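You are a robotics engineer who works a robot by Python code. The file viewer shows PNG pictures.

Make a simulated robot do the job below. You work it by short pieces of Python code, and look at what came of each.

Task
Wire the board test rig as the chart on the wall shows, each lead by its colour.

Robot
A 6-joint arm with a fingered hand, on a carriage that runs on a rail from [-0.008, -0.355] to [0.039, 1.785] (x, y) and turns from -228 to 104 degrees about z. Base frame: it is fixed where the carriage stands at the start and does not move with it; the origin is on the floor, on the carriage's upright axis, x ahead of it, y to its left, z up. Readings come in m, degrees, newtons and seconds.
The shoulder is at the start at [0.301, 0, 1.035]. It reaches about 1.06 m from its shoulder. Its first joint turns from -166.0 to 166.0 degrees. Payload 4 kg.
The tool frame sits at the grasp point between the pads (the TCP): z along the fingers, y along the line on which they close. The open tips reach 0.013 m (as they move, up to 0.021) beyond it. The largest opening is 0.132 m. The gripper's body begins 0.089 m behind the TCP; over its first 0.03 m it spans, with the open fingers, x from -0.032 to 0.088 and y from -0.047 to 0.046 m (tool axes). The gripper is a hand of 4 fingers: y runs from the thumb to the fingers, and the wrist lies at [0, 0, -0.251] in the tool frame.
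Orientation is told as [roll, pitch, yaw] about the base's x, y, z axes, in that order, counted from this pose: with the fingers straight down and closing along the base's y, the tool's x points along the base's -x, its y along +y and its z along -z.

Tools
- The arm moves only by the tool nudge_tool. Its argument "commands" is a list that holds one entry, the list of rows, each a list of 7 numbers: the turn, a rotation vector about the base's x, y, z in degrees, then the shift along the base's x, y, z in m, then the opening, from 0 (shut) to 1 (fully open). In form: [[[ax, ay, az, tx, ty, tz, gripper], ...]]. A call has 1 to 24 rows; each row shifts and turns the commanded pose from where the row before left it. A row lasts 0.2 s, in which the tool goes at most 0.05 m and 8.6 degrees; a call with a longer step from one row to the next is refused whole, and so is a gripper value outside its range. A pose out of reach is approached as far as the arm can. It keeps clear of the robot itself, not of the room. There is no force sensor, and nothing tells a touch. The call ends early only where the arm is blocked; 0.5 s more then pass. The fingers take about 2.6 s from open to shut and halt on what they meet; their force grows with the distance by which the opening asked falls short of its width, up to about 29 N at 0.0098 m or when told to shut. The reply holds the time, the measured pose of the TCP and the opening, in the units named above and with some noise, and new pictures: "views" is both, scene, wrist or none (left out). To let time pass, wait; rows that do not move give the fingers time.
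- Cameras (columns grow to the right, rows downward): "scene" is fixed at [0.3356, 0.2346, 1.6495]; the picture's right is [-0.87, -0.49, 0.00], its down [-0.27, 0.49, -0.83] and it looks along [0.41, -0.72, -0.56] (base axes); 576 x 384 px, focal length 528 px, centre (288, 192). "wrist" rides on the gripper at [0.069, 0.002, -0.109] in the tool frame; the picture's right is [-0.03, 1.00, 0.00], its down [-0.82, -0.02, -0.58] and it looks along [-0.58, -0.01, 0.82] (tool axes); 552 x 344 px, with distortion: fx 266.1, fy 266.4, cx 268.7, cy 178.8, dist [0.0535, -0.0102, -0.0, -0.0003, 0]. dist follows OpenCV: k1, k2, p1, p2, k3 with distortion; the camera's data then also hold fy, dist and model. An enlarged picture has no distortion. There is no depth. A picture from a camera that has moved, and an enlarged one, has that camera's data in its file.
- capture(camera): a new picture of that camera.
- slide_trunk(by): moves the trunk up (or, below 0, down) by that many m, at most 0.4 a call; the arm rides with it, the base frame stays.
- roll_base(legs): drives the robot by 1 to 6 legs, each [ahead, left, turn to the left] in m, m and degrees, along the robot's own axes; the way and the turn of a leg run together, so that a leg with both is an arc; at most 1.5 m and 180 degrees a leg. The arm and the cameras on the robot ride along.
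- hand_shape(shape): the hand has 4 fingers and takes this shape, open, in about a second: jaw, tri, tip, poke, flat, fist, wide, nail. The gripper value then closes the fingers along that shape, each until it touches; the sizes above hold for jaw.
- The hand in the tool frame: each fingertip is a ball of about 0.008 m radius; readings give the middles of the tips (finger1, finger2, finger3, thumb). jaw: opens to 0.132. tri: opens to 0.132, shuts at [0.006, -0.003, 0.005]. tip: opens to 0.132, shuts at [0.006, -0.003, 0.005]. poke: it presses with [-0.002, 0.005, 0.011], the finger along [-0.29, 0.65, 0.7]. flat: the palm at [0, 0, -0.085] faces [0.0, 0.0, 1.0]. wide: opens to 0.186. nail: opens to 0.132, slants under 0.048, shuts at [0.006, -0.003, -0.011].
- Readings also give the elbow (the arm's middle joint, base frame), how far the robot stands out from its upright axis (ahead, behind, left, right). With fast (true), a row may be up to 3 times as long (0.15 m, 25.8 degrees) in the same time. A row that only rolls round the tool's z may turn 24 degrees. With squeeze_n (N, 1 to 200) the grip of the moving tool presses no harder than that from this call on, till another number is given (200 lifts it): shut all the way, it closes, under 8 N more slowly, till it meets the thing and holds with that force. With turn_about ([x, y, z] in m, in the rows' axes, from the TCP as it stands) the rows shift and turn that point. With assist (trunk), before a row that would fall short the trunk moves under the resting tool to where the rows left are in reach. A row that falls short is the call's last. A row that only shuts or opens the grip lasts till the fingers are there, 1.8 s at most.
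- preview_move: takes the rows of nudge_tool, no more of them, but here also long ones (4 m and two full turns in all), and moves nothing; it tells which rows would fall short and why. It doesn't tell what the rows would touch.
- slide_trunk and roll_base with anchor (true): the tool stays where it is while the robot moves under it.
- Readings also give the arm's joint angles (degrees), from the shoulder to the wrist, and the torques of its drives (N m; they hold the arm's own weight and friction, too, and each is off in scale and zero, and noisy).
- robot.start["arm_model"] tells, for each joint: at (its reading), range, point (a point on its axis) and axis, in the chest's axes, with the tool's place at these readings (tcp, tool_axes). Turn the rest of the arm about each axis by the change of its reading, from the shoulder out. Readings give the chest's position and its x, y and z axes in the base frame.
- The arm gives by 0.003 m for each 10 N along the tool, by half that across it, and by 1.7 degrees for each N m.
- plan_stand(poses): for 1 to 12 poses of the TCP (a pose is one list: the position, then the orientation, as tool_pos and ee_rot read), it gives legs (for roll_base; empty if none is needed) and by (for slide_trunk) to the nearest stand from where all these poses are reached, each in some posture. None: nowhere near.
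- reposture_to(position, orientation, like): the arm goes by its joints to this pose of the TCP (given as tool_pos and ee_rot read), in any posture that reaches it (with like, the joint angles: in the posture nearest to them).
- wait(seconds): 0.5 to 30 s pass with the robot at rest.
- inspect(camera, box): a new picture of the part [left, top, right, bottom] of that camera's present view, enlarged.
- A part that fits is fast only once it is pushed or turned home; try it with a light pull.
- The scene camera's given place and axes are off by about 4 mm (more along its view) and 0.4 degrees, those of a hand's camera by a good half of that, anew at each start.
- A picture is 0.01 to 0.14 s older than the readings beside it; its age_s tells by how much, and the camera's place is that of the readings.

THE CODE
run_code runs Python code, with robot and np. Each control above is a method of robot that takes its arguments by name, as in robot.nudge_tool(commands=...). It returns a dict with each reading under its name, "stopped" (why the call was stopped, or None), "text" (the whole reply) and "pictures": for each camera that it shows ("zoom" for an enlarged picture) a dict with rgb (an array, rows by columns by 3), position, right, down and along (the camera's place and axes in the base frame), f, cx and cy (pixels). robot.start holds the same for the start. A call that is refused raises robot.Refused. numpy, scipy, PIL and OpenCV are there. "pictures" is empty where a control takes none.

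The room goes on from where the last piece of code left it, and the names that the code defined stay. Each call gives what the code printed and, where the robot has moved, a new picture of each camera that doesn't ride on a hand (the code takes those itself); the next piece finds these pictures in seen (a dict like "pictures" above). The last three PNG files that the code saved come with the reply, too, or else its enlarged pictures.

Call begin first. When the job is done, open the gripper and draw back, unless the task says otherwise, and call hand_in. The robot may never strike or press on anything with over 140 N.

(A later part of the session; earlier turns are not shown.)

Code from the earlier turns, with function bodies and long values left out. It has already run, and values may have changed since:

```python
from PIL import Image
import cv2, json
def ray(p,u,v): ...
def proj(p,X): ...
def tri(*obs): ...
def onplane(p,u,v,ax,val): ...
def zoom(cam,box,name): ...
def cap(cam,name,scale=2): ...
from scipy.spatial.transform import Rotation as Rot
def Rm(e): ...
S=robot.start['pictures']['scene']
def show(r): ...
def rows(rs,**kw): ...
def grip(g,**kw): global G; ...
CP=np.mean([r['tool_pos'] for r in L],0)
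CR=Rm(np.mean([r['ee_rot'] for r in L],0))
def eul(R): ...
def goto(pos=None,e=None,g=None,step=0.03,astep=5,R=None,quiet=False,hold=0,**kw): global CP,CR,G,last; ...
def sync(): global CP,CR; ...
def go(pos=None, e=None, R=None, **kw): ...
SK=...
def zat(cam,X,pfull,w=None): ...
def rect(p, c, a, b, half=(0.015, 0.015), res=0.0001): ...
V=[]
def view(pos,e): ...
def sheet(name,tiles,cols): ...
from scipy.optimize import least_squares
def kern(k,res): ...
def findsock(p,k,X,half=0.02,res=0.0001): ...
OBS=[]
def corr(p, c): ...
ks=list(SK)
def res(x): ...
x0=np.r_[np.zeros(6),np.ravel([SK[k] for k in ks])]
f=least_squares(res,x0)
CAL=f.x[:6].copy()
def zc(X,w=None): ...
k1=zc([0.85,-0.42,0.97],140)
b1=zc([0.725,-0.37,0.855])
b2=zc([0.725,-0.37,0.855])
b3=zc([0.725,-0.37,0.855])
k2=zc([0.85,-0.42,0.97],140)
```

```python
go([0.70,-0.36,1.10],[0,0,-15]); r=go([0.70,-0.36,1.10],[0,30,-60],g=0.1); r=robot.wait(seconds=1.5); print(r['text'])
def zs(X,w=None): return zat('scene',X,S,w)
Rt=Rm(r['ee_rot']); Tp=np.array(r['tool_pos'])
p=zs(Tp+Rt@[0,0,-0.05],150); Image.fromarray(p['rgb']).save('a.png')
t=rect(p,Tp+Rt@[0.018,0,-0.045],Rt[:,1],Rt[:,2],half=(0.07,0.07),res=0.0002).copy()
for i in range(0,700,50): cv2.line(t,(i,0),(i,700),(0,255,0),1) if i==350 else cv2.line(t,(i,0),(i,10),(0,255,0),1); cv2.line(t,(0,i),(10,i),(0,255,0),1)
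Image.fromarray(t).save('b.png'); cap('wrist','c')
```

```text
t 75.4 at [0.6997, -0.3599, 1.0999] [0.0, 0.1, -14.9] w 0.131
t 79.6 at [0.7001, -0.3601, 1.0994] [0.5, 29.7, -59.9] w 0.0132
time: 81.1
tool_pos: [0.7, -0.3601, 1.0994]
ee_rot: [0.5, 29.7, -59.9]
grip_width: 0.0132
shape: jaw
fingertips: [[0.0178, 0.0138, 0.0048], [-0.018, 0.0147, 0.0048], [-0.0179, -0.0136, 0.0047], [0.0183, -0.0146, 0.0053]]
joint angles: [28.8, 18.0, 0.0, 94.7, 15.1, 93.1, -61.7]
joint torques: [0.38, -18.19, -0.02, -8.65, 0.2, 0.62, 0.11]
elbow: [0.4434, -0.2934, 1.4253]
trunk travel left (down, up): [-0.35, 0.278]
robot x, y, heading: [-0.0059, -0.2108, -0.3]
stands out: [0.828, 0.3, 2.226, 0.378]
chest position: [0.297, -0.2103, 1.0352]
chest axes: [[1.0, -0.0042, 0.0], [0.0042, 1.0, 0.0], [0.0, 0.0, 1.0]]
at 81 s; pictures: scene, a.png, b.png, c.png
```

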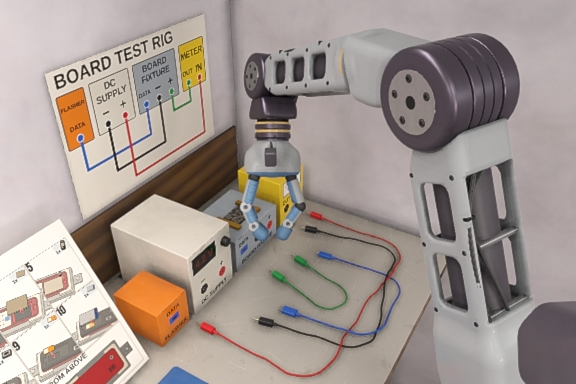

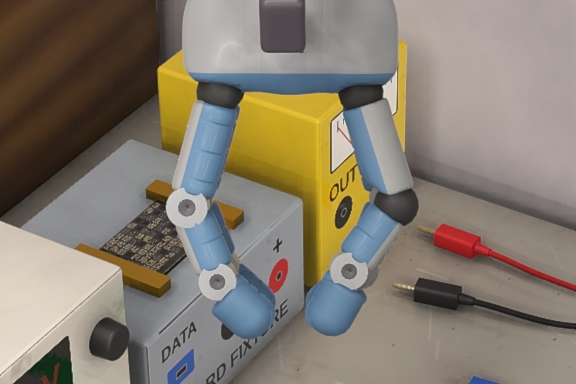

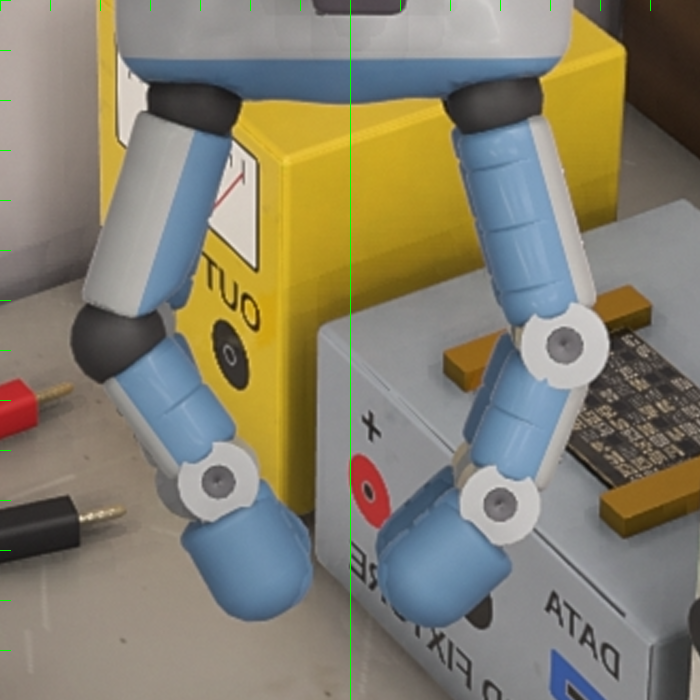

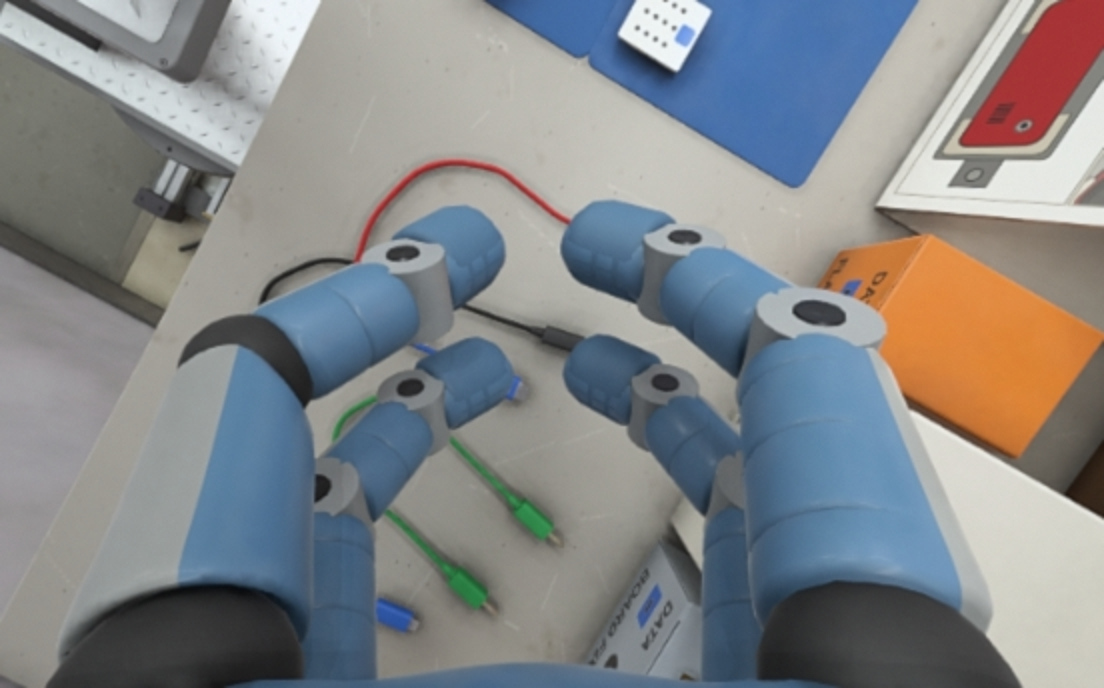

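```python
go([0.72,-0.40,1.05],[0,0,0],g=0.17)
r=go([0.775,-0.425,0.90],[0,0,-1.3])
r=go([0.775,-0.425,0.870],[0,0,-1.3])
cap('wrist','c')
for i in range(10):
    r=goto(CP+[0,0,-0.001],quiet=True,hold=2); print(CP,r['tool_pos'],r['ee_rot'],r['joint torques'],np.array(r['fingertips'])[:,2])
    if r['tool_pos'][2]-CP[2]>0.0025: break
r=goto(CP+[0,0,0.02])
```

```text
t 85.9 at [0.7206, -0.3995, 1.049] [0.0, -0.1, -0.1] w 0.023
t 89.1 at [0.7728, -0.4226, 0.8999] [-0.2, 0.2, -1.2] w 0.023
t 91.2 at [0.7748, -0.4248, 0.8694] [0.4, -0.1, -1.2] w 0.023
[ 0.775 -0.425  0.869] [0.7746, -0.4261, 0.8684] [0.4, 0.0, -1.2] [0.32, -21.87, -0.18, -7.31, -0.12, 0.06, 0.05] [0.0048 0.0055 0.0047 0.0055]
[ 0.775 -0.425  0.868] [0.7747, -0.4261, 0.8685] [0.4, -0.1, -1.2] [0.57, -21.64, 0.0, -7.53, -0.06, 0.09, 0.07] [0.0048 0.0055 0.0047 0.0055]
[ 0.775 -0.425  0.867] [0.774, -0.4257, 0.8669] [0.4, 0.0, -1.2] [0.25, -22.08, -0.05, -7.24, -0.03, 0.07, 0.05] [0.0048 0.0055 0.0047 0.0055]
[ 0.775 -0.425  0.866] [0.775, -0.4261, 0.8657] [0.4, -0.1, -1.2] [0.35, -21.71, 0.12, -7.36, -0.04, 0.04, 0.06] [0.0048 0.0055 0.0047 0.0055]
[ 0.775 -0.425  0.865] [0.7749, -0.4254, 0.8651] [0.4, -0.1, -1.2] [0.49, -21.79, 0.11, -7.17, -0.07, 0.06, 0.1] [0.0048 0.0055 0.0047 0.0055]
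[ 0.775 -0.425  0.864] [0.7766, -0.4243, 0.8638] [0.4, -0.1, -1.2] [0.0, -21.45, -0.12, -6.89, -0.03, -0.08, 0.06] [0.0048 0.0055 0.0047 0.0055]
[ 0.775 -0.425  0.863] [0.7766, -0.4243, 0.8637] [0.4, -0.1, -1.2] [0.32, -20.79, 0.15, -6.55, -0.03, -0.01, 0.08] [0.0048 0.0055 0.0047 0.0055]
[ 0.775 -0.425  0.862] [0.7766, -0.4248, 0.8638] [0.3, -0.2, -1.2] [-0.43, -19.08, -0.08, -5.59, 0.07, 0.12, 0.08] [0.0048 0.005  0.0047 0.0055]
[ 0.775 -0.425  0.861] [0.777, -0.4254, 0.8653] [0.1, -0.2, -1.2] [0.71, -18.29, -0.13, -5.88, 0.06, -0.12, 0.01] [0.0048 0.0059 0.0047 0.0055]
t 98.5 cmd [ 0.775 -0.425  0.881] [ 0.   0.  -1.3] meas [0.7745, -0.4263, 0.8822] [0.2, -0.1, -1.2] w 0.0222
at 98 s; pictures: scene, c.png
```

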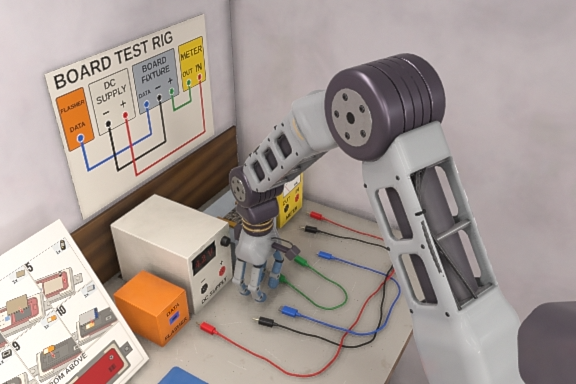

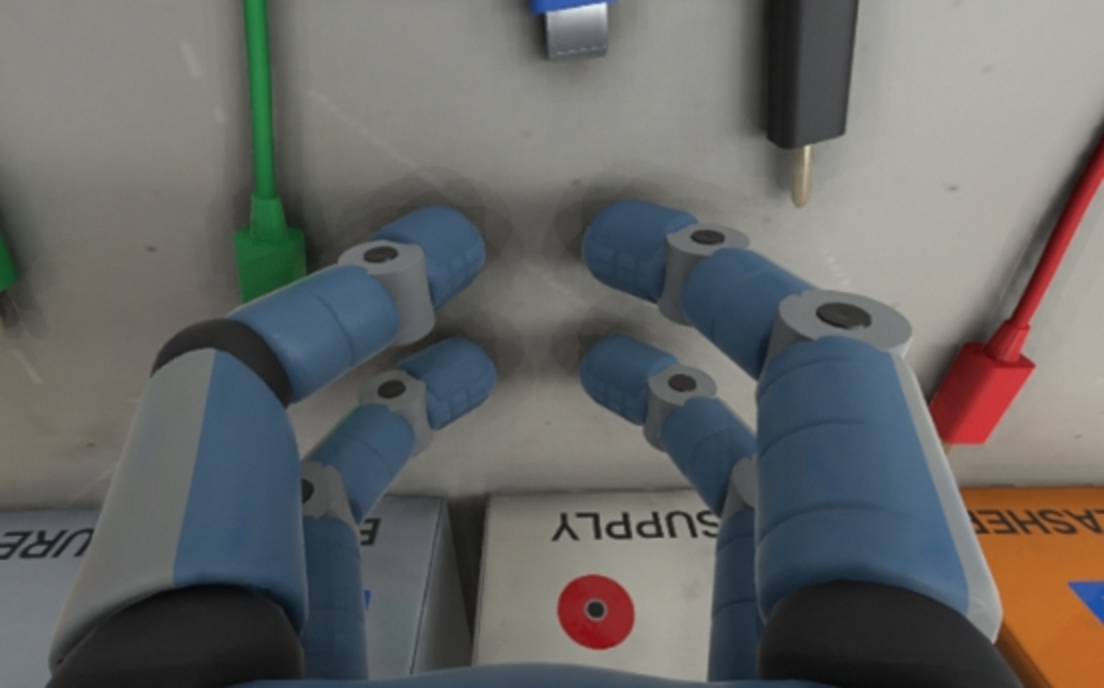

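```python
LOG=[]
def mv(pos=None,e=None,R=None,quiet=False,**kw):
    r=goto(pos,e,R=R,quiet=True,hold=kw.pop('hold',1),**kw)
    dp=np.array(r['tool_pos'])-CP; dr=Rot.from_matrix(Rm(r['ee_rot'])@CR.T).as_rotvec(degrees=True)
    LOG.append((CP.copy(),dp,dr))
    if not quiet: print('t',r['time'],'cmd',CP,eul(CR).round(1),'dev mm',(dp*1000).round(1),dr.round(1),'w',r['grip_width'],'tq',r['joint torques'])
    return r
V2=[]
mv([0.775,-0.425,0.93],[0,0,-1.3],g=0.6)
def view2(pos,e):
    r=mv(pos,e); r=robot.wait(seconds=0.5); pf=robot.capture(camera='wrist')['pictures']['wrist']; d={}
    for k,X in SK.items():
        u,v=proj(pf,X)
        if 195<u<345 and 30<v<300: d[k]=zat('wrist',X,pf)
    V2.append(dict(cp=CP.copy(),cr=CR.copy(),pos=np.array(r['tool_pos']),e=r['ee_rot'],pf=pf,z=d))
    Rt=Rm(r['ee_rot']); print('   cam in tool',Rt.T@(pf['position']-r['tool_pos']),Rt.T@pf['along'],list(d))
for y in (-0.29,-0.38,-0.47,-0.55,-0.62,-0.695): view2([0.79+0.022*(y+0.26),y,0.91],[0,0,-1.3])
for y in (-0.68,-0.60,-0.52,-0.44,-0.36,-0.29): view2([0.74,y,0.91],[0,-20,-1.3])
print(np.mean([l[1] for l in LOG],0),np.std([l[1] for l in LOG],0),np.mean([l[2] for l in LOG],0),np.std([l[2] for l in LOG],0))
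```

```text
t 99.6 cmd [ 0.775 -0.425  0.93 ] [ 0.   0.  -1.3] dev mm [-1.6  0.1  0.3] [ 0.2 -0.1  0.1] w 0.0763 tq [0.57, -20.32, -0.18, -8.32, -0.05, 0.14, 0.04]
t 101.3 cmd [ 0.7893 -0.29    0.91  ] [ 0.   0.  -1.3] dev mm [-0.5 -0.2 -0.5] [ 0.2 -0.   0. ] w 0.0785 tq [0.71, -19.29, -0.13, -7.7, 0.01, 0.18, 0.04]
   cam in tool [ 0.0702  0.0032 -0.1096] [-0.5793 -0.0139  0.815 ] ['flash']
t 102.9 cmd [ 0.7874 -0.38    0.91  ] [ 0.   0.  -1.3] dev mm [1.4 0.7 1.5] [ 0.4 -0.1  0.1] w 0.0785 tq [-0.05, -21.0, -0.01, -7.54, -0.13, -0.01, 0.08]
   cam in tool [ 0.0704  0.0024 -0.1099] [-0.5771 -0.0161  0.8166] ['sup-', 'sup+']
t 104.7 cmd [ 0.7854 -0.47    0.91  ] [ 0.   0.  -1.3] dev mm [ 1.7 -2.4  0.9] [ 0.4 -0.2  0.1] w 0.0785 tq [-0.07, -22.63, 0.08, -7.96, -0.14, 0.01, 0.11]
   cam in tool [ 0.0686  0.0011 -0.1097] [-0.5801 -0.013   0.8145] ['data']
t 106.2 cmd [ 0.7836 -0.55    0.91  ] [ 0.   0.  -1.3] dev mm [-1.  -4.2  0.5] [ 0.5 -0.1  0.1] w 0.079 tq [-0.02, -24.86, 0.15, -8.06, -0.13, 0.02, 0.11]
   cam in tool [ 0.0702  0.0037 -0.1083] [-0.5779 -0.0143  0.8159] ['fix-', 'fix+']
t 108.0 cmd [ 0.7821 -0.62    0.91  ] [ 0.   0.  -1.3] dev mm [-1.1 -2.   0.2] [ 0.3 -0.   0. ] w 0.079 tq [0.18, -26.59, -0.01, -8.36, -0.14, -0.01, 0.08]
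   cam in tool [ 0.0704  0.0024 -0.1099] [-0.5799 -0.0144  0.8145] ['fix+', 'out']
t 109.5 cmd [ 0.7804 -0.695   0.91  ] [ 0.   0.  -1.3] dev mm [-3.3 -0.2  0.6] [ 0.4 -0.1  0.1] w 0.079 tq [0.03, -29.12, -0.02, -8.99, -0.14, 0.01, 0.1]
   cam in tool [ 0.069   0.0023 -0.109 ] [-0.5805 -0.0155  0.8141] ['out', 'in']
t 111.4 cmd [ 0.74 -0.68  0.91] [  0.  -20.   -1.3] dev mm [-0.1 -0.8 -0.2] [ 0.1 -0.3  0.1] w 0.079 tq [0.25, -24.36, -0.02, -8.85, 0.09, -0.05, 0.08]
   cam in tool [ 0.0703  0.003  -0.1097] [-0.5796 -0.0154  0.8148] ['out', 'in']
t 113.0 cmd [ 0.74 -0.6   0.91] [  0.  -20.   -1.3] dev mm [ 1.5  0.  -2.3] [ 0.2 -0.3  0.2] w 0.079 tq [0.88, -21.66, 0.16, -8.15, 0.18, 0.0, 0.0]
   cam in tool [ 0.0701  0.004  -0.1089] [-0.5772 -0.0146  0.8164] ['fix-', 'fix+']
t 114.6 cmd [ 0.74 -0.52  0.91] [  0.  -20.   -1.3] dev mm [ 3.4 -1.  -1.3] [-0.  -0.4  0. ] w 0.079 tq [0.98, -18.77, 0.06, -7.86, 0.15, -0.06, 0.01]
   cam in tool [ 0.0707  0.0032 -0.1105] [-0.5781 -0.0159  0.8158] ['data', 'fix-']
t 116.1 cmd [ 0.74 -0.44  0.91] [  0.  -20.   -1.3] dev mm [ 1.2  0.6 -1.5] [ 0.1 -0.2  0.1] w 0.079 tq [0.3, -17.83, -0.07, -6.88, 0.08, -0.11, 0.02]
   cam in tool [ 0.0686  0.0026 -0.1091] [-0.5772 -0.0151  0.8165] ['sup+', 'data']
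t 117.6 cmd [ 0.74 -0.36  0.91] [  0.  -20.   -1.3] dev mm [1.1 0.2 1.9] [ 0.1 -0.1  0. ] w 0.079 tq [0.88, -14.9, 0.17, -7.39, 0.01, -0.19, 0.06]
   cam in tool [ 0.0669  0.0025 -0.1085] [-0.5805 -0.0147  0.8141] ['sup-', 'sup+']
t 119.1 cmd [ 0.74 -0.29  0.91] [  0.  -20.   -1.3] dev mm [0.2 0.7 0. ] [ 0.2 -0.3  0.2] w 0.079 tq [0.92, -14.16, -0.13, -7.0, -0.07, -0.24, 0.05]
   cam in tool [ 0.0682  0.0014 -0.109 ] [-0.5766 -0.016   0.8168] ['flash', 'sup-']
[ 0.0002 -0.0007  0.    ] [0.0017 0.0014 0.0011] [ 0.2314 -0.1744  0.0879] [0.1476 0.1185 0.0584]
at 120 s; pictures: scene, 239_zoom.png, 243_zoom.png, 244_zoom.png
```

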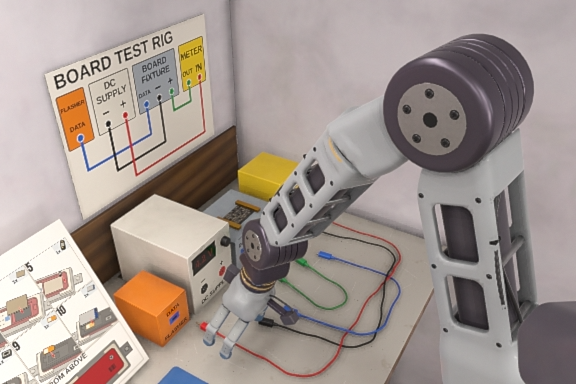

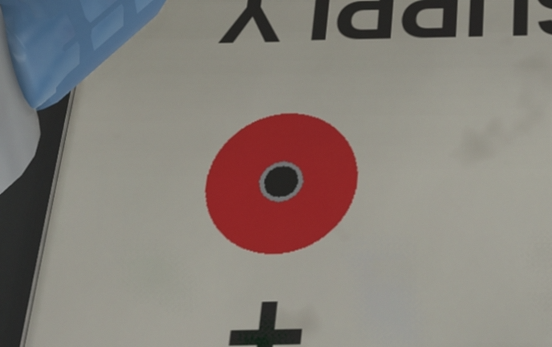

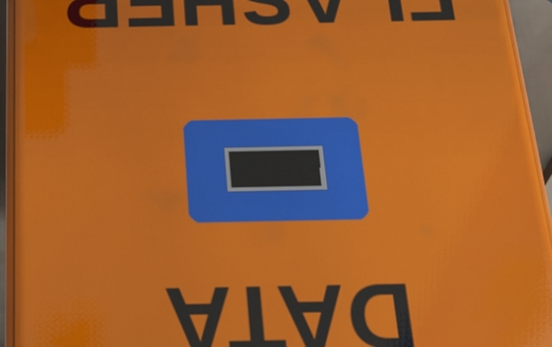

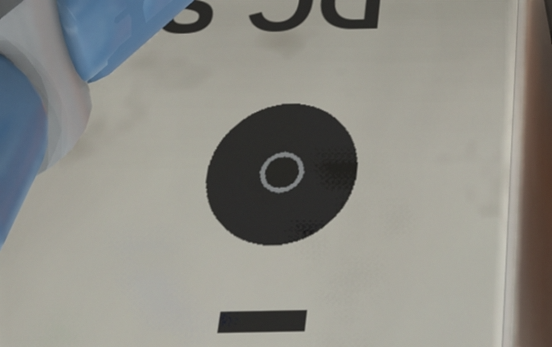

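```python
OBS2=[]
for i,v in enumerate(V2):
    for k,p in v['z'].items():
        uv,Y=findsock(p,k,SK[k]); OBS2.append((i,k,p,uv))
ct=np.mean([Rm(v['e']).T@(v['pf']['position']-v['pos']) for v in V2+V],0)
Mt=Rot.from_matrix([Rm(v['e']).T@np.array([v['pf']['right'],v['pf']['down'],v['pf']['along']]).T for v in V2+V]).mean().as_matrix()
print(ct,Mt)
def withpose(p,pos,R):
    q=dict(p); q['position']=pos+R@ct; q['right'],q['down'],q['along']=(R@Mt).T; return q
def fit(obs):
    def res(x):
        o=[]
        for i,k,p,uv in obs:
            X=x[6+3*ks.index(k):9+3*ks.index(k)]; q=corr(p,x[:6]); o+=list((proj(q,X)-uv)/p['f']*np.linalg.norm(X-p['position'])/0.0003)
        return np.r_[o,x[:3]/0.002,x[3:6]/0.004]
    f=least_squares(res,np.r_[np.zeros(6),np.ravel([SK[k] for k in ks])]); print('rms',np.sqrt(np.mean(f.fun[:-6]**2))*0.3,f.x[:3],np.degrees(f.x[3:6])); return f
fa=fit(OBS2)
fb=fit([(i,k,withpose(p,V2[i]['cp'],V2[i]['cr']),uv) for i,k,p,uv in OBS2])
fc=fit([(i,k,withpose(p,V2[i]['pos'],Rm(V2[i]['e'])),uv) for i,k,p,uv in OBS2])
for v in V2:
    M=np.array([v['pf']['right'],v['pf']['down'],v['pf']['along']]).T; R=M@Mt.T; T_=v['pf']['position']-R@ct
    print(((T_-v['cp'])*1000).round(1),Rot.from_matrix(R@v['cr'].T).as_rotvec(degrees=True).round(2),((v['pos']-v['cp'])*1000).round(1))
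fd=fit(OBS+OBS2); print(fd.x[6:].reshape(-1,3)); print(fb.x[6:].reshape(-1,3))
```

```text
[ 0.0695  0.0026 -0.1092] [[-0.0255 -0.8156 -0.578 ]
 [ 0.9997 -0.0206 -0.0151]
 [ 0.0004 -0.5782  0.8159]]
rms 0.4476920843343602 [-0.0002  0.0009 -0.0021] [-0.0642  0.0224 -0.0052]
rms 0.6688210018687963 [-0.     -0.0028 -0.0046] [ 0.1167  1.3137 -0.3889]
rms 0.22033753759906755 [-0.     -0.0017 -0.0014] [ 0.069   0.2376 -0.0144]
[-1.   0.4 -0. ] [ 0.33 -0.1   0.02] [-0.4 -0.3 -0.5]
[0.4 0.6 2.1] [ 0.33 -0.04  0.05] [1.4 0.9 1.5]
[ 2.8 -3.4  1.6] [ 0.33 -0.15  0.13] [ 1.7 -2.2  1. ]
[-1.7 -3.1 -0.5] [0.28 0.   0.11] [-1.  -4.2  0.5]
[-1.6 -2.1  1.2] [ 0.3  -0.14  0.06] [-1.  -1.9  0.4]
[-2.5 -0.3  0.6] [ 0.26 -0.18  0.11] [-3.3  0.1  0.6]
[-0.7 -0.3  0.1] [ 0.22 -0.21  0.22] [ 0.1 -0.6 -0.3]
[ 1.   1.2 -2.8] [ 0.21 -0.15  0.18] [ 1.5 -0.2 -2.2]
[ 1.7 -0.7 -0.6] [ 0.21 -0.21  0.09] [ 3.3 -1.2 -1.4]
[ 1.9  0.8 -1. ] [ 0.26 -0.14  0.12] [ 1.1  0.8 -1. ]
[3.  1.4 2.9] [ 0.3  -0.28  0.01] [0.1 1.5 2.4]
[ 1.2 -1.1  0.2] [ 0.21 -0.21  0.18] [0.2 0.3 0.1]
rms 0.5411882373361387 [-0.0015 -0.001  -0.0031] [-0.5602  0.1051  0.0822]
[[ 0.8571 -0.263   0.8973]
 [ 0.8551 -0.3528  0.8971]
 [ 0.8546 -0.413   0.8967]
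 [ 0.8534 -0.4931  0.8966]
 [ 0.8499 -0.5445  0.8976]
 [ 0.8506 -0.5963  0.8965]
 [ 0.8488 -0.6737  0.8966]
 [ 0.8471 -0.7255  0.8969]]
[[ 0.8627 -0.2548  0.8889]
 [ 0.8546 -0.3467  0.8907]
 [ 0.8507 -0.4073  0.8927]
 [ 0.8472 -0.4856  0.8949]
 [ 0.8499 -0.5367  0.8937]
 [ 0.8501 -0.5887  0.8932]
 [ 0.851  -0.667   0.8907]
 [ 0.8503 -0.7202  0.8908]]
at 120 s; pictures: none, as the robot has not moved
```

```python
ALL=[(i,k,withpose(p,V2[i]['pos'],Rm(V2[i]['e'])),uv) for i,k,p,uv in OBS2]+[(i,k,withpose(p,V[i]['pos'],Rm(V[i]['e'])),uv) for i,k,p,uv in OBS]
fe=fit(ALL); print(fe.x[6:].reshape(-1,3)); print(np.sqrt(np.diag(np.linalg.inv(fe.jac.T@fe.jac)))[:9])
CAL=fe.x[:6].copy()
for k,X in zip(ks,fe.x[6:].reshape(-1,3)): SK[k]=X
mv([0.77,-0.36,0.91],[0,0,-1.3],g=0.17)
for d in [[0,0,0]]*3+[[0.001,0,0]]*6+[[0,0.0005,0]]*4+[[0,0,-0.0005]]*4+[[0,0,0]]*2+[[0.003,0,0]]*4:
    r=mv(CP+d,quiet=True,hold=0); print(r['time'],CP,(LOG[-1][1]*1000).round(1),LOG[-1][2].round(1),r['chest position'],r['joint angles'])
```

```text
rms 0.3898218323005786 [ 0.0007  0.0002 -0.0019] [-0.0329  0.3226 -0.0806]
[[ 0.8582 -0.2595  0.8953]
 [ 0.8566 -0.3493  0.8948]
 [ 0.8552 -0.4094  0.8951]
 [ 0.855  -0.4897  0.8943]
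 [ 0.8537 -0.5416  0.8944]
 [ 0.8505 -0.5939  0.8955]
 [ 0.8487 -0.6707  0.8952]
 [ 0.8459 -0.7222  0.8963]]
[0.0019 0.0012 0.0005 0.0026 0.0014 0.001  0.0009 0.002  0.0011]
t 121.1 cmd [ 0.77 -0.36  0.91] [ 0.   0.  -1.3] dev mm [-0.3  0.   0. ] [ 0.4 -0.2  0. ] w 0.0216 tq [0.09, -19.93, -0.07, -7.63, -0.14, -0.01, 0.1]
121.4 [ 0.77 -0.36  0.91] [-0.3  0.1  0. ] [ 0.4 -0.2  0. ] [0.2971, -0.2103, 1.0352] [17.5, 23.8, 0.0, 112.7, 0.7, 43.4, -107.1]
121.7 [ 0.77 -0.36  0.91] [-0.3  0.1  0. ] [ 0.4 -0.2  0. ] [0.2971, -0.2103, 1.0352] [17.5, 23.8, 0.0, 112.7, 0.7, 43.4, -107.1]
122.0 [ 0.77 -0.36  0.91] [-0.3  0.1  0. ] [ 0.4 -0.2  0. ] [0.297, -0.2103, 1.0352] [17.5, 23.8, 0.0, 112.7, 0.7, 43.4, -107.1]
122.5 [ 0.771 -0.36   0.91 ] [0.3 1.8 0. ] [ 0.4 -0.2  0. ] [0.2971, -0.2103, 1.0352] [17.3, 23.9, 0.0, 112.4, 0.7, 43.5, -106.9]
123.0 [ 0.772 -0.36   0.91 ] [ 0.  -1.3  0.1] [ 0.4 -0.2  0. ] [0.297, -0.2103, 1.0352] [17.4, 24.1, 0.0, 112.3, 0.7, 43.5, -107.0]
123.6 [ 0.773 -0.36   0.91 ] [-0.4 -0.4 -0.1] [ 0.4 -0.2  0. ] [0.2971, -0.2103, 1.0352] [17.4, 24.2, 0.0, 112.1, 0.7, 43.6, -107.0]
124.1 [ 0.774 -0.36   0.91 ] [-0.9 -0.3 -0.4] [ 0.4 -0.2  0. ] [0.297, -0.2103, 1.0352] [17.4, 24.1, 0.0, 112.0, 0.7, 43.8, -107.0]
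124.5 [ 0.775 -0.36   0.91 ] [0.1 0.3 0.5] [ 0.4 -0.2  0. ] [0.2971, -0.2103, 1.0352] [17.3, 24.2, 0.0, 111.9, 0.7, 43.8, -106.9]
125.0 [ 0.776 -0.36   0.91 ] [-1.4 -0.7  0.1] [ 0.4 -0.2  0. ] [0.2971, -0.2102, 1.0352] [17.3, 24.4, 0.0, 111.6, 0.7, 43.9, -106.9]
125.5 [ 0.776  -0.3595  0.91  ] [-1.7 -0.6  0.8] [ 0.4 -0.2  0. ] [0.297, -0.2103, 1.0352] [17.4, 24.3, 0.0, 111.7, 0.7, 43.9, -107.0]
126.1 [ 0.776 -0.359  0.91 ] [-0.8 -0.8  0.5] [ 0.4 -0.2  0. ] [0.297, -0.2103, 1.0352] [17.3, 24.5, 0.0, 111.6, 0.7, 43.8, -106.9]
126.6 [ 0.776  -0.3585  0.91  ] [-0.1 -0.4 -0.6] [ 0.4 -0.2  0. ] [0.297, -0.2103, 1.0352] [17.1, 24.5, 0.0, 111.7, 0.7, 43.8, -106.7]
126.8 [ 0.776 -0.358  0.91 ] [-0.2 -1.  -0.6] [ 0.4 -0.2  0. ] [0.297, -0.2103, 1.0352] [17.1, 24.5, 0.0, 111.7, 0.7, 43.8, -106.7]
127.1 [ 0.776  -0.358   0.9095] [-0.2 -1.  -0.1] [ 0.4 -0.2  0. ] [0.297, -0.2103, 1.0352] [17.1, 24.5, 0.0, 111.7, 0.7, 43.8, -106.7]
127.6 [ 0.776 -0.358  0.909] [ 0.8 -0.6 -0.6] [ 0.4 -0.2  0. ] [0.297, -0.2103, 1.0352] [17.1, 24.6, 0.0, 111.4, 0.7, 43.9, -106.7]
127.9 [ 0.776  -0.358   0.9085] [ 1.3 -0.4 -0.2] [ 0.4 -0.2  0. ] [0.2971, -0.2102, 1.0352] [17.1, 24.6, 0.0, 111.6, 0.7, 43.7, -106.6]
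128.2 [ 0.776 -0.358  0.908] [ 1.3 -0.4  0.3] [ 0.4 -0.2  0. ] [0.297, -0.2103, 1.0352] [17.1, 24.6, 0.0, 111.6, 0.7, 43.7, -106.6]
128.5 [ 0.776 -0.358  0.908] [ 1.3 -0.4  0.3] [ 0.4 -0.2  0. ] [0.297, -0.2103, 1.0352] [17.1, 24.6, 0.0, 111.6, 0.7, 43.7, -106.6]
128.8 [ 0.776 -0.358  0.908] [ 1.3 -0.4  0.3] [ 0.4 -0.2  0. ] [0.297, -0.2103, 1.0352] [17.1, 24.6, 0.0, 111.6, 0.7, 43.7, -106.6]
129.3 [ 0.779 -0.358  0.908] [-0.1  0.5  0.2] [ 0.4 -0.2  0. ] [0.297, -0.2102, 1.0352] [17.0, 24.8, 0.0, 111.2, 0.7, 43.9, -106.5]
129.9 [ 0.782 -0.358  0.908] [-0.2 -0.7  1.3] [ 0.4 -0.2  0. ] [0.2971, -0.2103, 1.0352] [16.9, 25.1, 0.0, 110.7, 0.7, 44.1, -106.4]
130.4 [ 0.785 -0.358  0.908] [0.1 0.3 0.6] [ 0.4 -0.2  0. ] [0.2971, -0.2102, 1.0352] [16.7, 25.4, 0.0, 110.2, 0.7, 44.3, -106.2]
131.0 [ 0.788 -0.358  0.908] [ 0.   1.1 -1.5] [ 0.4 -0.2  0. ] [0.2971, -0.2103, 1.0352] [16.6, 25.8, 0.0, 109.7, 0.7, 44.3, -106.2]
at 131 s; pictures: scene
```

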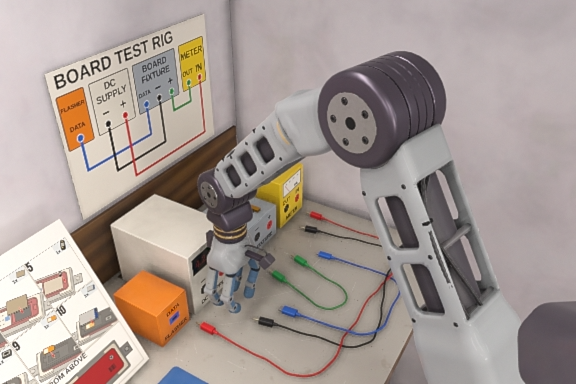

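```python
mv([0.78,-0.352,0.908],[0,0,-1.3])
def wz(X,w=None,pose=None):
    pf=robot.capture(camera='wrist')['pictures']['wrist']
    pos,R=pose if pose is not None else (CP,CR)
    pf=corr(withpose(pf,pos,R),CAL)
    return corr(withpose(zat('wrist',X,pf,w),pos,R),CAL)
for d in [[0.001,0,0]]*6+[[0,0.0005,0]]*4+[[0,-0.0005,0]]*4+[[0,0,-0.0005]]*4:
    r=mv(CP+d,quiet=True,hold=1); p=wz(SK['sup-']); uv,Y=findsock(p,'sup-',SK['sup-'])
    print(CP,'read dev',(LOG[-1][1]*1000).round(1),'seen dev',((SK['sup-']-Y)*1000).round(1))
```

```text
t 131.8 cmd [ 0.78  -0.352  0.908] [ 0.   0.  -1.3] dev mm [-0.3  0.4 -2. ] [ 0.4 -0.2  0. ] w 0.0213 tq [0.29, -19.57, -0.03, -7.87, 0.0, 0.14, 0.02]
[ 0.781 -0.352  0.908] read dev [-0.2 -0.4 -1.1] seen dev [ 0.   0.2 -1. ]
[ 0.782 -0.352  0.908] read dev [ 1.9 -0.6 -0.8] seen dev [ 0.  -0.1  0.2]
[ 0.783 -0.352  0.908] read dev [ 0.6 -0.2 -0.6] seen dev [ 0.   0.5 -0. ]
[ 0.784 -0.352  0.908] read dev [ 3.1 -0.3  0.9] seen dev [0.  0.  1.8]
[ 0.785 -0.352  0.908] read dev [ 1.9 -0.2  0.8] seen dev [0.  0.5 1. ]
[ 0.786 -0.352  0.908] read dev [ 0.9 -1.4 -0.4] seen dev [0.  0.4 0.6]
[ 0.786  -0.3515  0.908 ] read dev [-0.4 -0.5 -1.2] seen dev [ 0.   0.5 -0. ]
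[ 0.786 -0.351  0.908] read dev [-0.4 -1.  -1.2] seen dev [ 0. -0. -0.]
[ 0.786  -0.3505  0.908 ] read dev [ 0.  -0.2 -0.3] seen dev [ 0.  -0.1 -0.3]
[ 0.786 -0.35   0.908] read dev [ 0.1 -0.8 -0.3] seen dev [ 0.  -0.1 -0.4]
[ 0.786  -0.3505  0.908 ] read dev [ 0.8 -2.3 -0.7] seen dev [ 0. -0. -0.]
[ 0.786 -0.351  0.908] read dev [ 0.7 -1.8 -0.8] seen dev [ 0. -0.  0.]
[ 0.786  -0.3515  0.908 ] read dev [ 0.7 -1.2 -0.8] seen dev [0.  0.5 0. ]
[ 0.786 -0.352  0.908] read dev [ 0.7 -0.7 -0.8] seen dev [0. 1. 0.]
[ 0.786  -0.352   0.9075] read dev [ 0.7 -0.8 -0.3] seen dev [0.  1.  0.6]
[ 0.786 -0.352  0.907] read dev [-0.7  0.3  0.1] seen dev [ 0.  1. -0.]
[ 0.786  -0.352   0.9065] read dev [-0.7  0.3  0.6] seen dev [0.  1.  0.4]
[ 0.786 -0.352  0.906] read dev [ 1.5 -0.2 -0. ] seen dev [0.  0.1 0.4]
at 141 s; pictures: scene, 319_zoom.png, 322_zoom.png, 325_zoom.png
```

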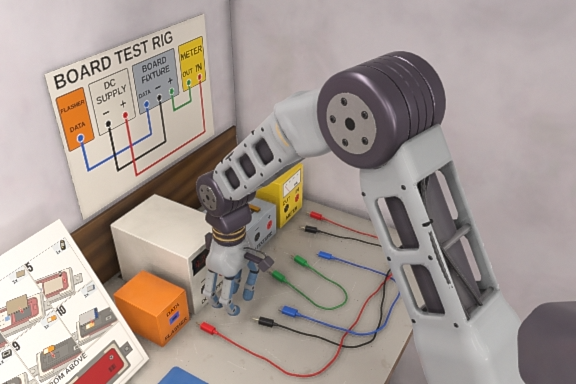

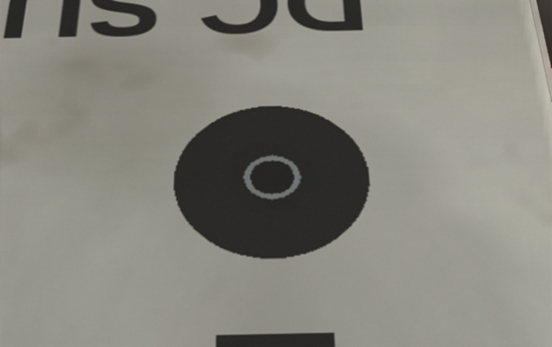

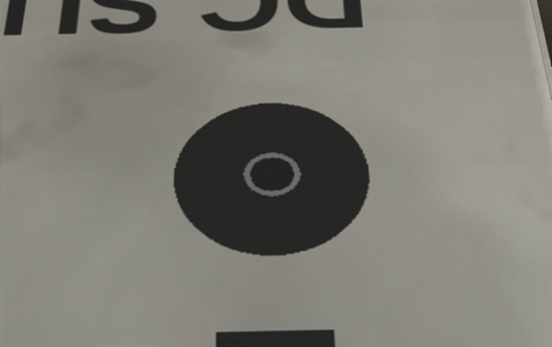

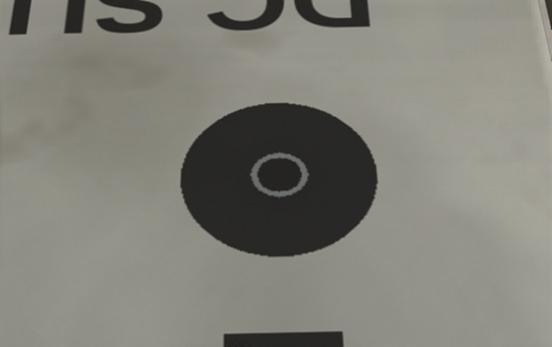

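```python
ZT=0.850
def U(psi): return np.array([np.cos(np.radians(psi)),np.sin(np.radians(psi)),0.])
def Vv(psi): return np.array([-np.sin(np.radians(psi)),np.cos(np.radians(psi)),0.])
def meas():
    r=last; return np.array(r['tool_pos']),Rm(r['ee_rot'])
def topview(F,psi,name='a',ztop=ZT+0.0125,w=130,L=0.028,W=0.013):
    # rectified picture of the plug's top; up = plug's forward, left = +y; F (front edge middle) at (300,250); 0.1 mm/px
    F=np.array([F[0],F[1],ztop]); p=wz(F-0.012*U(psi),w,meas())
    t=rect(p,F-0.010*U(psi),-Vv(psi),-U(psi),half=(0.03,0.035)).copy()
    t=np.clip(255*(t/255.)**0.7,0,255).astype('u1')
    a=int(W/2*1e4); cv2.rectangle(t,(300-a,250),(300+a,250+int(L*1e4)),(255,255,0),1); cv2.line(t,(300,60),(300,250),(255,255,0),1)
    for i in range(0,700,50): cv2.line(t,(i,0),(i,8),(255,255,0),1); cv2.line(t,(0,i),(8,i),(255,255,0),1)
    full=robot.capture(camera='wrist')['pictures']['wrist']['rgb'][::-1,::-1]
    im=Image.new('RGB',(600+828,700)); im.paste(Image.fromarray(t),(0,0)); im.paste(Image.fromarray(full).resize((828,516),Image.BICUBIC),(600,0)); im.save(name+'.png'); return p
def tcp_for(F,psi,z,back=0.021): return np.array([F[0],F[1],z])-(back+0.018)*U(psi)
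F=[0.7374,-0.3615]; psi=10.6
mv([0.74,-0.36,0.91],[0,0,psi]); mv(tcp_for(F,psi,0.885),[0,0,psi]); topview(F,psi)
```

```text
t 142.2 cmd [ 0.74 -0.36  0.91] [ 0.   0.  10.6] dev mm [ 0.3  1.1 -0.9] [ 0.4 -0.2  0.1] w 0.0213 tq [0.13, -18.17, -0.1, -7.85, -0.16, 0.15, 0.08]
t 143.0 cmd [ 0.6991 -0.3687  0.885 ] [ 0.   0.  10.6] dev mm [-0.1  1.4 -2.6] [ 0.5 -0.3  0. ] w 0.0213 tq [-0.11, -17.22, -0.03, -7.07, -0.11, 0.13, 0.09]
at 143 s; pictures: scene, a.png
```

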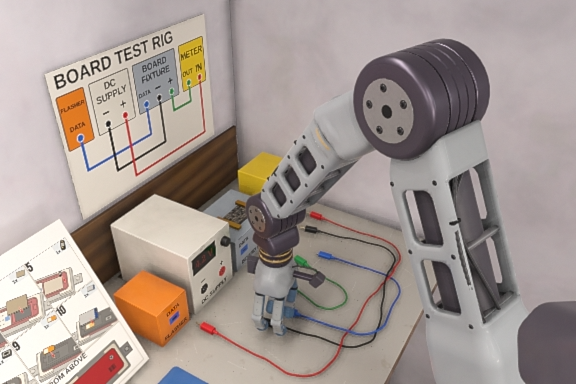

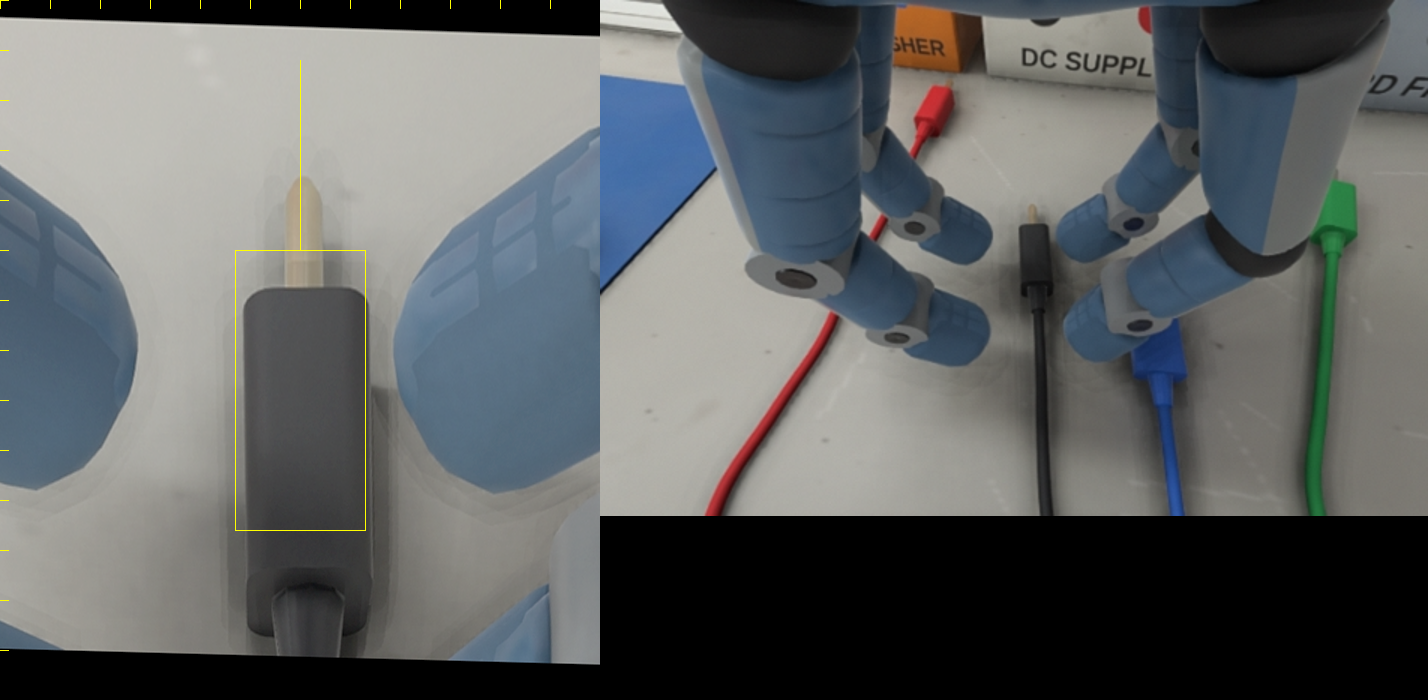

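```python
def tz(Xt,w=None,raw=False):
    # zoom on a point given in the tool frame; camera data in the tool frame
    pf=robot.capture(camera='wrist')['pictures']['wrist']; I=np.eye(3); z=np.zeros(3)
    p=withpose(zat('wrist',Xt,corr(withpose(pf,z,I),CAL),w),z,I)
    return p if raw else corr(p,CAL)
pF=tz([-0.018,0,0.005],raw=True); pR=tz([0.018,0,0.005],raw=True)
sheet('a',[pF['rgb'],pR['rgb']],2)
def gap(p,X):
    im=p['rgb'].astype(int); m=(im[...,2]-im[...,0]>25); u0,v0=map(int,proj(p,X)); out=[]
    Ls=[(np.nonzero(m[v,:u0])[0].max() if m[v,:u0].any() else -1,v) for v in range(v0-70,v0+50)]
    Rs=[(u0+np.nonzero(m[v,u0:])[0].min() if m[v,u0:].any() else 999,v) for v in range(v0-70,v0+50)]
    return max(Ls),min(Rs),proj(p,X)
gF=gap(pF,[-0.018,0,0.005]); gR=gap(pR,[0.018,0,0.005]); print(gF,gR,pF['f'])
```

```text
((np.int64(175), 182), (np.int64(426), 164), array([293.7423, 180.593 ])) ((np.int64(154), 178), (np.int64(449), 134), array([293.111 , 173.3063])) 1599.0
at 143 s; pictures: a.png
```

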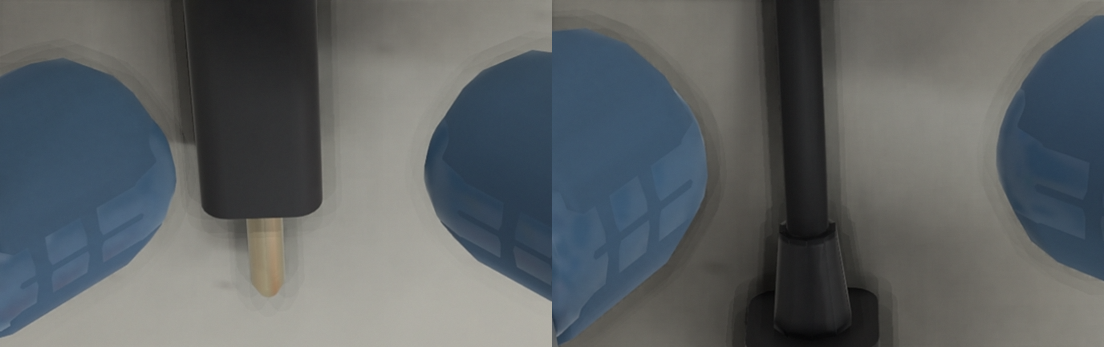

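```python
def fit2(obs):
    def res(x):
        o=[]
        for i,k,p,uv in obs:
            X=x[6+3*ks.index(k):9+3*ks.index(k)]; q=corr(p,x[:6]); o+=list((proj(q,X)-uv)/p['f']*np.linalg.norm(X-p['position'])/0.0007)
        e=[(proj(corr(pF,x[:6]),[-0.018,0,0.005])[0]-301)/2,(proj(corr(pR,x[:6]),[0.018,0,0.005])[0]-302)/2]
        X=x[6:].reshape(-1,3); Z=X[:,2]; xs=X[:,0]-0.022*X[:,1]
        return np.r_[o,e,(Z-Z.mean())/0.0002,(xs-xs.mean())/0.0007,x[:3]/0.0015,x[3:6]/0.003]
    f=least_squares(res,np.r_[np.zeros(6),np.ravel([SK[k] for k in ks])],x_scale=0.001); print('rms',np.sqrt(np.mean(f.fun[:2*len(obs)]**2))*0.7,f.x[:3],np.degrees(f.x[3:6])); return f
fe=fit2(ALL); print(fe.x[6:].reshape(-1,3)); CAL=fe.x[:6].copy()
for k,X in zip(ks,fe.x[6:].reshape(-1,3)): SK[k]=X
print(proj(corr(pF,CAL),[-0.018,0,0.005]),proj(corr(pR,CAL),[0.018,0,0.005]))
F=np.array([0.7374,-0.3615,0])-0.0035*U(psi)-0.0028*Vv(psi); psi=11
mv(tcp_for(F,psi,0.880),[0,0,psi]); topview(F,psi)
```

```text
rms 0.4333150937736037 [-0.001   0.     -0.0015] [ 0.0331  0.1299 -0.03  ]
[[ 0.8584 -0.2619  0.8944]
 [ 0.8563 -0.3518  0.8944]
 [ 0.8551 -0.4119  0.8944]
 [ 0.8538 -0.4921  0.8944]
 [ 0.8526 -0.5441  0.8944]
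 [ 0.851  -0.5963  0.8945]
 [ 0.849  -0.6731  0.8944]
 [ 0.8478 -0.7252  0.8944]]
[300.6607 180.8886] [302.1485 177.9339]
t 143.8 cmd [ 0.6962 -0.3723  0.88  ] [ 0.  0. 11.] dev mm [-0.2 -0.9 -2.8] [ 0.4 -0.2  0.2] w 0.0213 tq [-0.05, -17.02, 0.08, -7.09, -0.13, 0.17, 0.09]
at 144 s; pictures: scene, a.png
```

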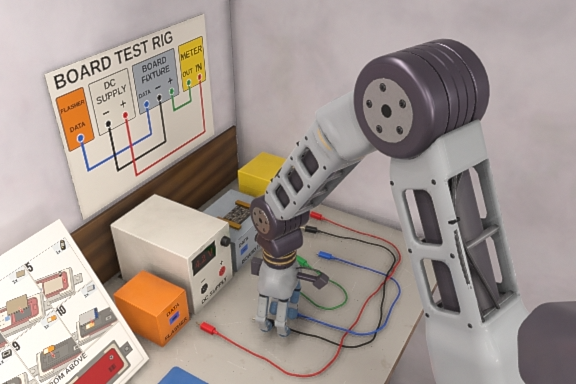

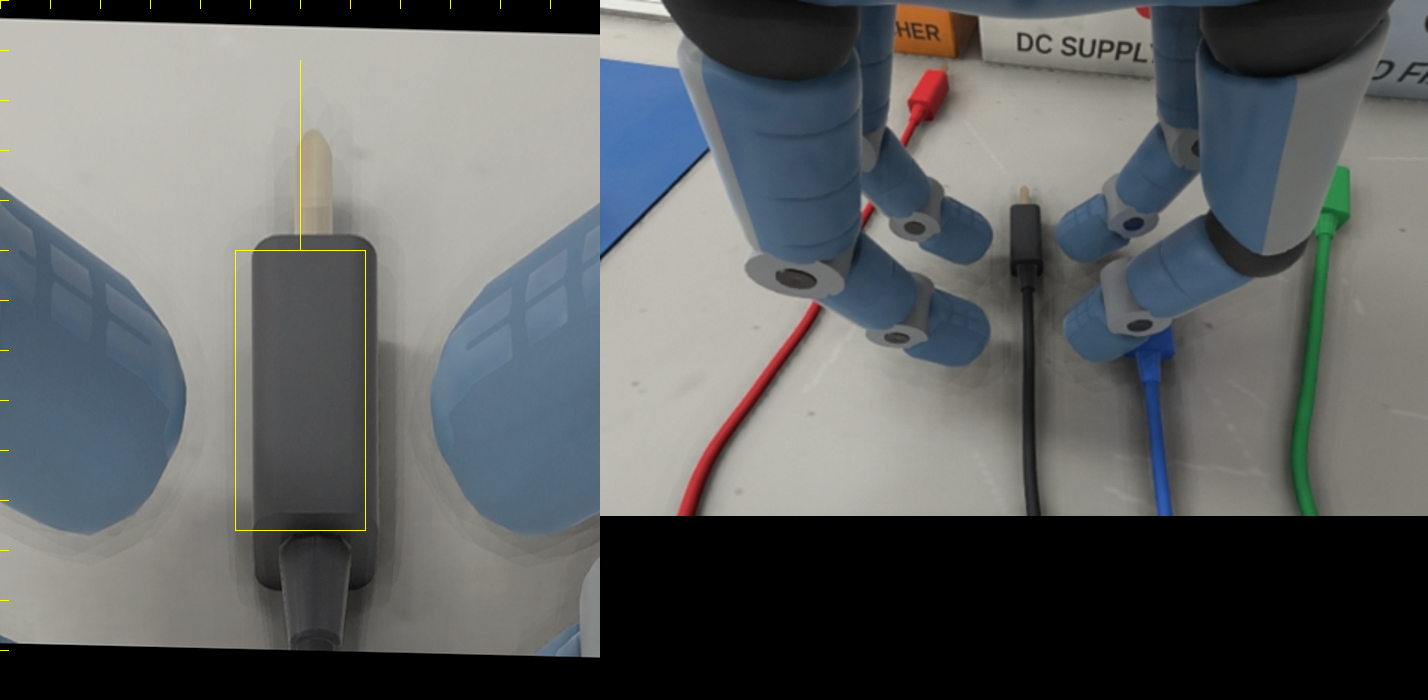

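```python
def toolview(name='a',zt=0.001,w=130,W=0.0124):
    # plane z=zt of the tool frame; up = -x(tool); front pads' middle at (300,450); 0.1 mm/px
    p=tz([-0.030,0,zt],w)
    t=rect(p,[-0.028,0,zt],[0,-1,0],[1,0,0],half=(0.03,0.035)).copy()
    t=np.clip(255*(t/255.)**0.7,0,255).astype('u1')
    cv2.line(t,(300,0),(300,700),(255,255,0),1); cv2.line(t,(150,450),(450,450),(255,255,0),1)
    for i in range(0,700,50): cv2.line(t,(i,0),(i,8),(255,255,0),1); cv2.line(t,(292,i),(308,i),(255,255,0),1)
    full=robot.capture(camera='wrist')['pictures']['wrist']['rgb'][::-1,::-1]
    pos,R=meas(); sc=zs(pos+R@[-0.03,0,0])
    im=Image.new('RGB',(600+576,728)); im.paste(Image.fromarray(t),(0,0)); im.paste(Image.fromarray(full),(600,0)); im.paste(Image.fromarray(sc['rgb']),(600,344)); im.save(name+'.png'); return p
F=F+0.001*U(psi)-0.0003*Vv(psi)
mv(tcp_for(F,psi,0.870),step=0.005)
for i in range(3): mv(CP+[0,0,-0.0012])
toolview()
```

```text
t 144.7 cmd [ 0.6972 -0.3724  0.87  ] [ 0.  0. 11.] dev mm [ 1.6  1.3 -0.7] [ 0.3 -0.1  0.2] w 0.0213 tq [0.03, -17.57, 0.04, -6.79, -0.11, 0.03, 0.09]
t 145.3 cmd [ 0.6972 -0.3724  0.8688] [ 0.  0. 11.] dev mm [ 0.5 -0.7 -1.1] [ 0.4 -0.2  0.2] w 0.0213 tq [0.57, -17.95, -0.22, -6.24, 0.02, -0.02, 0.02]
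t 145.8 cmd [ 0.6972 -0.3724  0.8676] [ 0.  0. 11.] dev mm [ 0.5 -0.9  0.8] [ 0.4 -0.2  0.2] w 0.0213 tq [0.41, -17.49, -0.07, -6.2, -0.08, 0.07, 0.04]
t 146.3 cmd [ 0.6972 -0.3724  0.8664] [ 0.  0. 11.] dev mm [ 1.2 -1.1 -0.9] [ 0.4 -0.2  0.2] w 0.0213 tq [0.32, -17.42, -0.23, -6.71, -0.17, 0.06, 0.13]
at 146 s; pictures: scene, a.png
```

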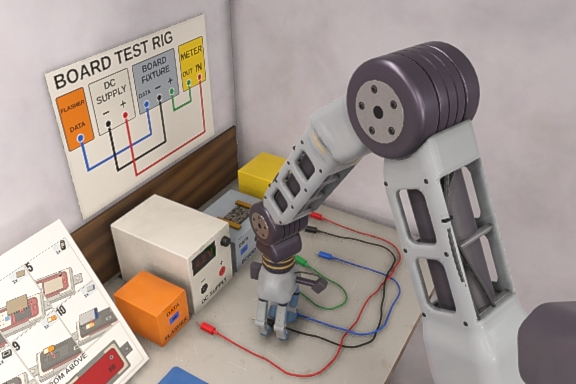

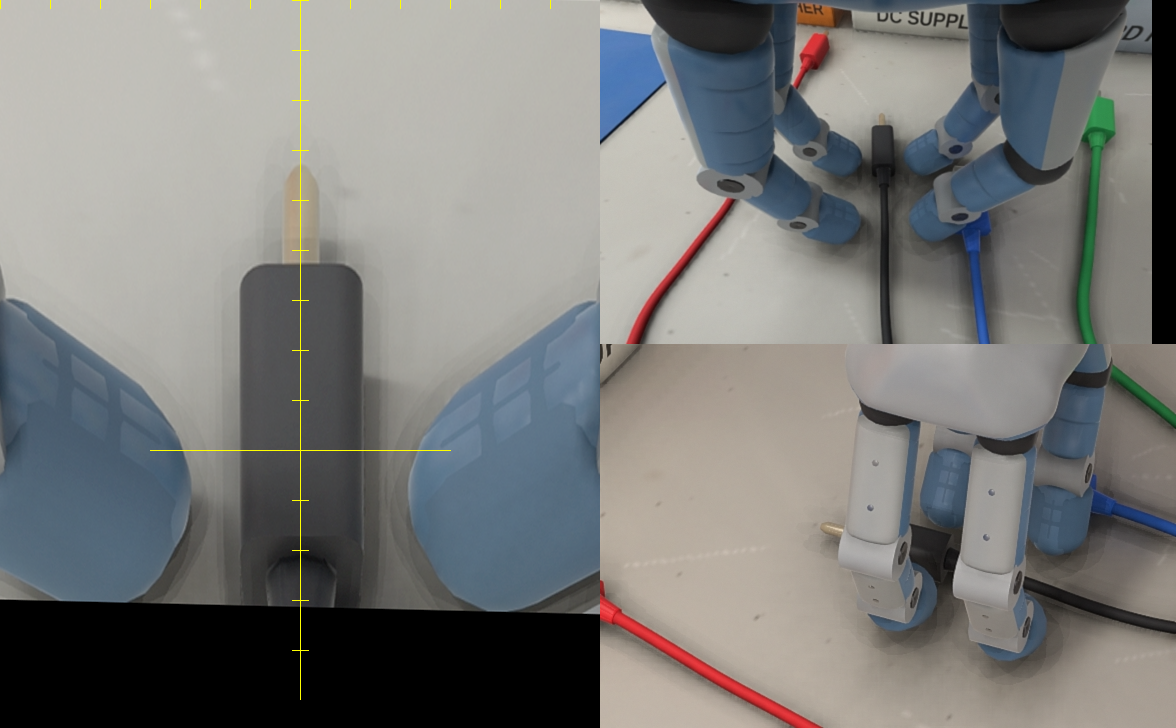

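```python
mv(CP+[0,0,-0.0022])
r=grip(0.0); print(r['grip_width'],r['fingertips']); r=robot.wait(seconds=0.5); last=r; print(r['grip_width'],r['fingertips'],r['joint torques'])
toolview('a')
r=mv(CP+[0,0,0.03],step=0.006); print(r['fingertips']); toolview('b')
```

```text
t 146.8 cmd [ 0.6972 -0.3724  0.8642] [ 0.  0. 11.] dev mm [0.8 0.1 0.2] [ 0.3 -0.3  0.2] w 0.0213 tq [0.82, -16.84, -0.08, -5.34, -0.26, 0.24, 0.08]
0.0056 [[0.0168, 0.0123, 0.006], [-0.0188, 0.0133, 0.006], [-0.0171, -0.0133, 0.0058], [0.0183, -0.0098, 0.0063]]
0.0 [[0.0183, 0.0081, 0.0068], [-0.0185, 0.0148, 0.0048], [-0.0171, -0.0133, 0.0058], [0.0187, -0.0066, 0.0068]] [-0.09, -14.77, -0.09, -4.89, -0.12, 0.12, 0.1]
t 151.4 cmd [ 0.6972 -0.3724  0.8942] [ 0.  0. 11.] dev mm [ 1.4  0.  -1.2] [ 0.4 -0.2  0.2] w 0.0 tq [0.65, -17.52, 0.09, -7.3, -0.07, 0.16, 0.07]
[[0.0181, 0.0048, 0.006], [-0.0184, 0.0118, 0.0043], [-0.0184, -0.0102, 0.0041], [0.0175, -0.0009, 0.0048]]
at 153 s; pictures: scene, a.png, b.png
```

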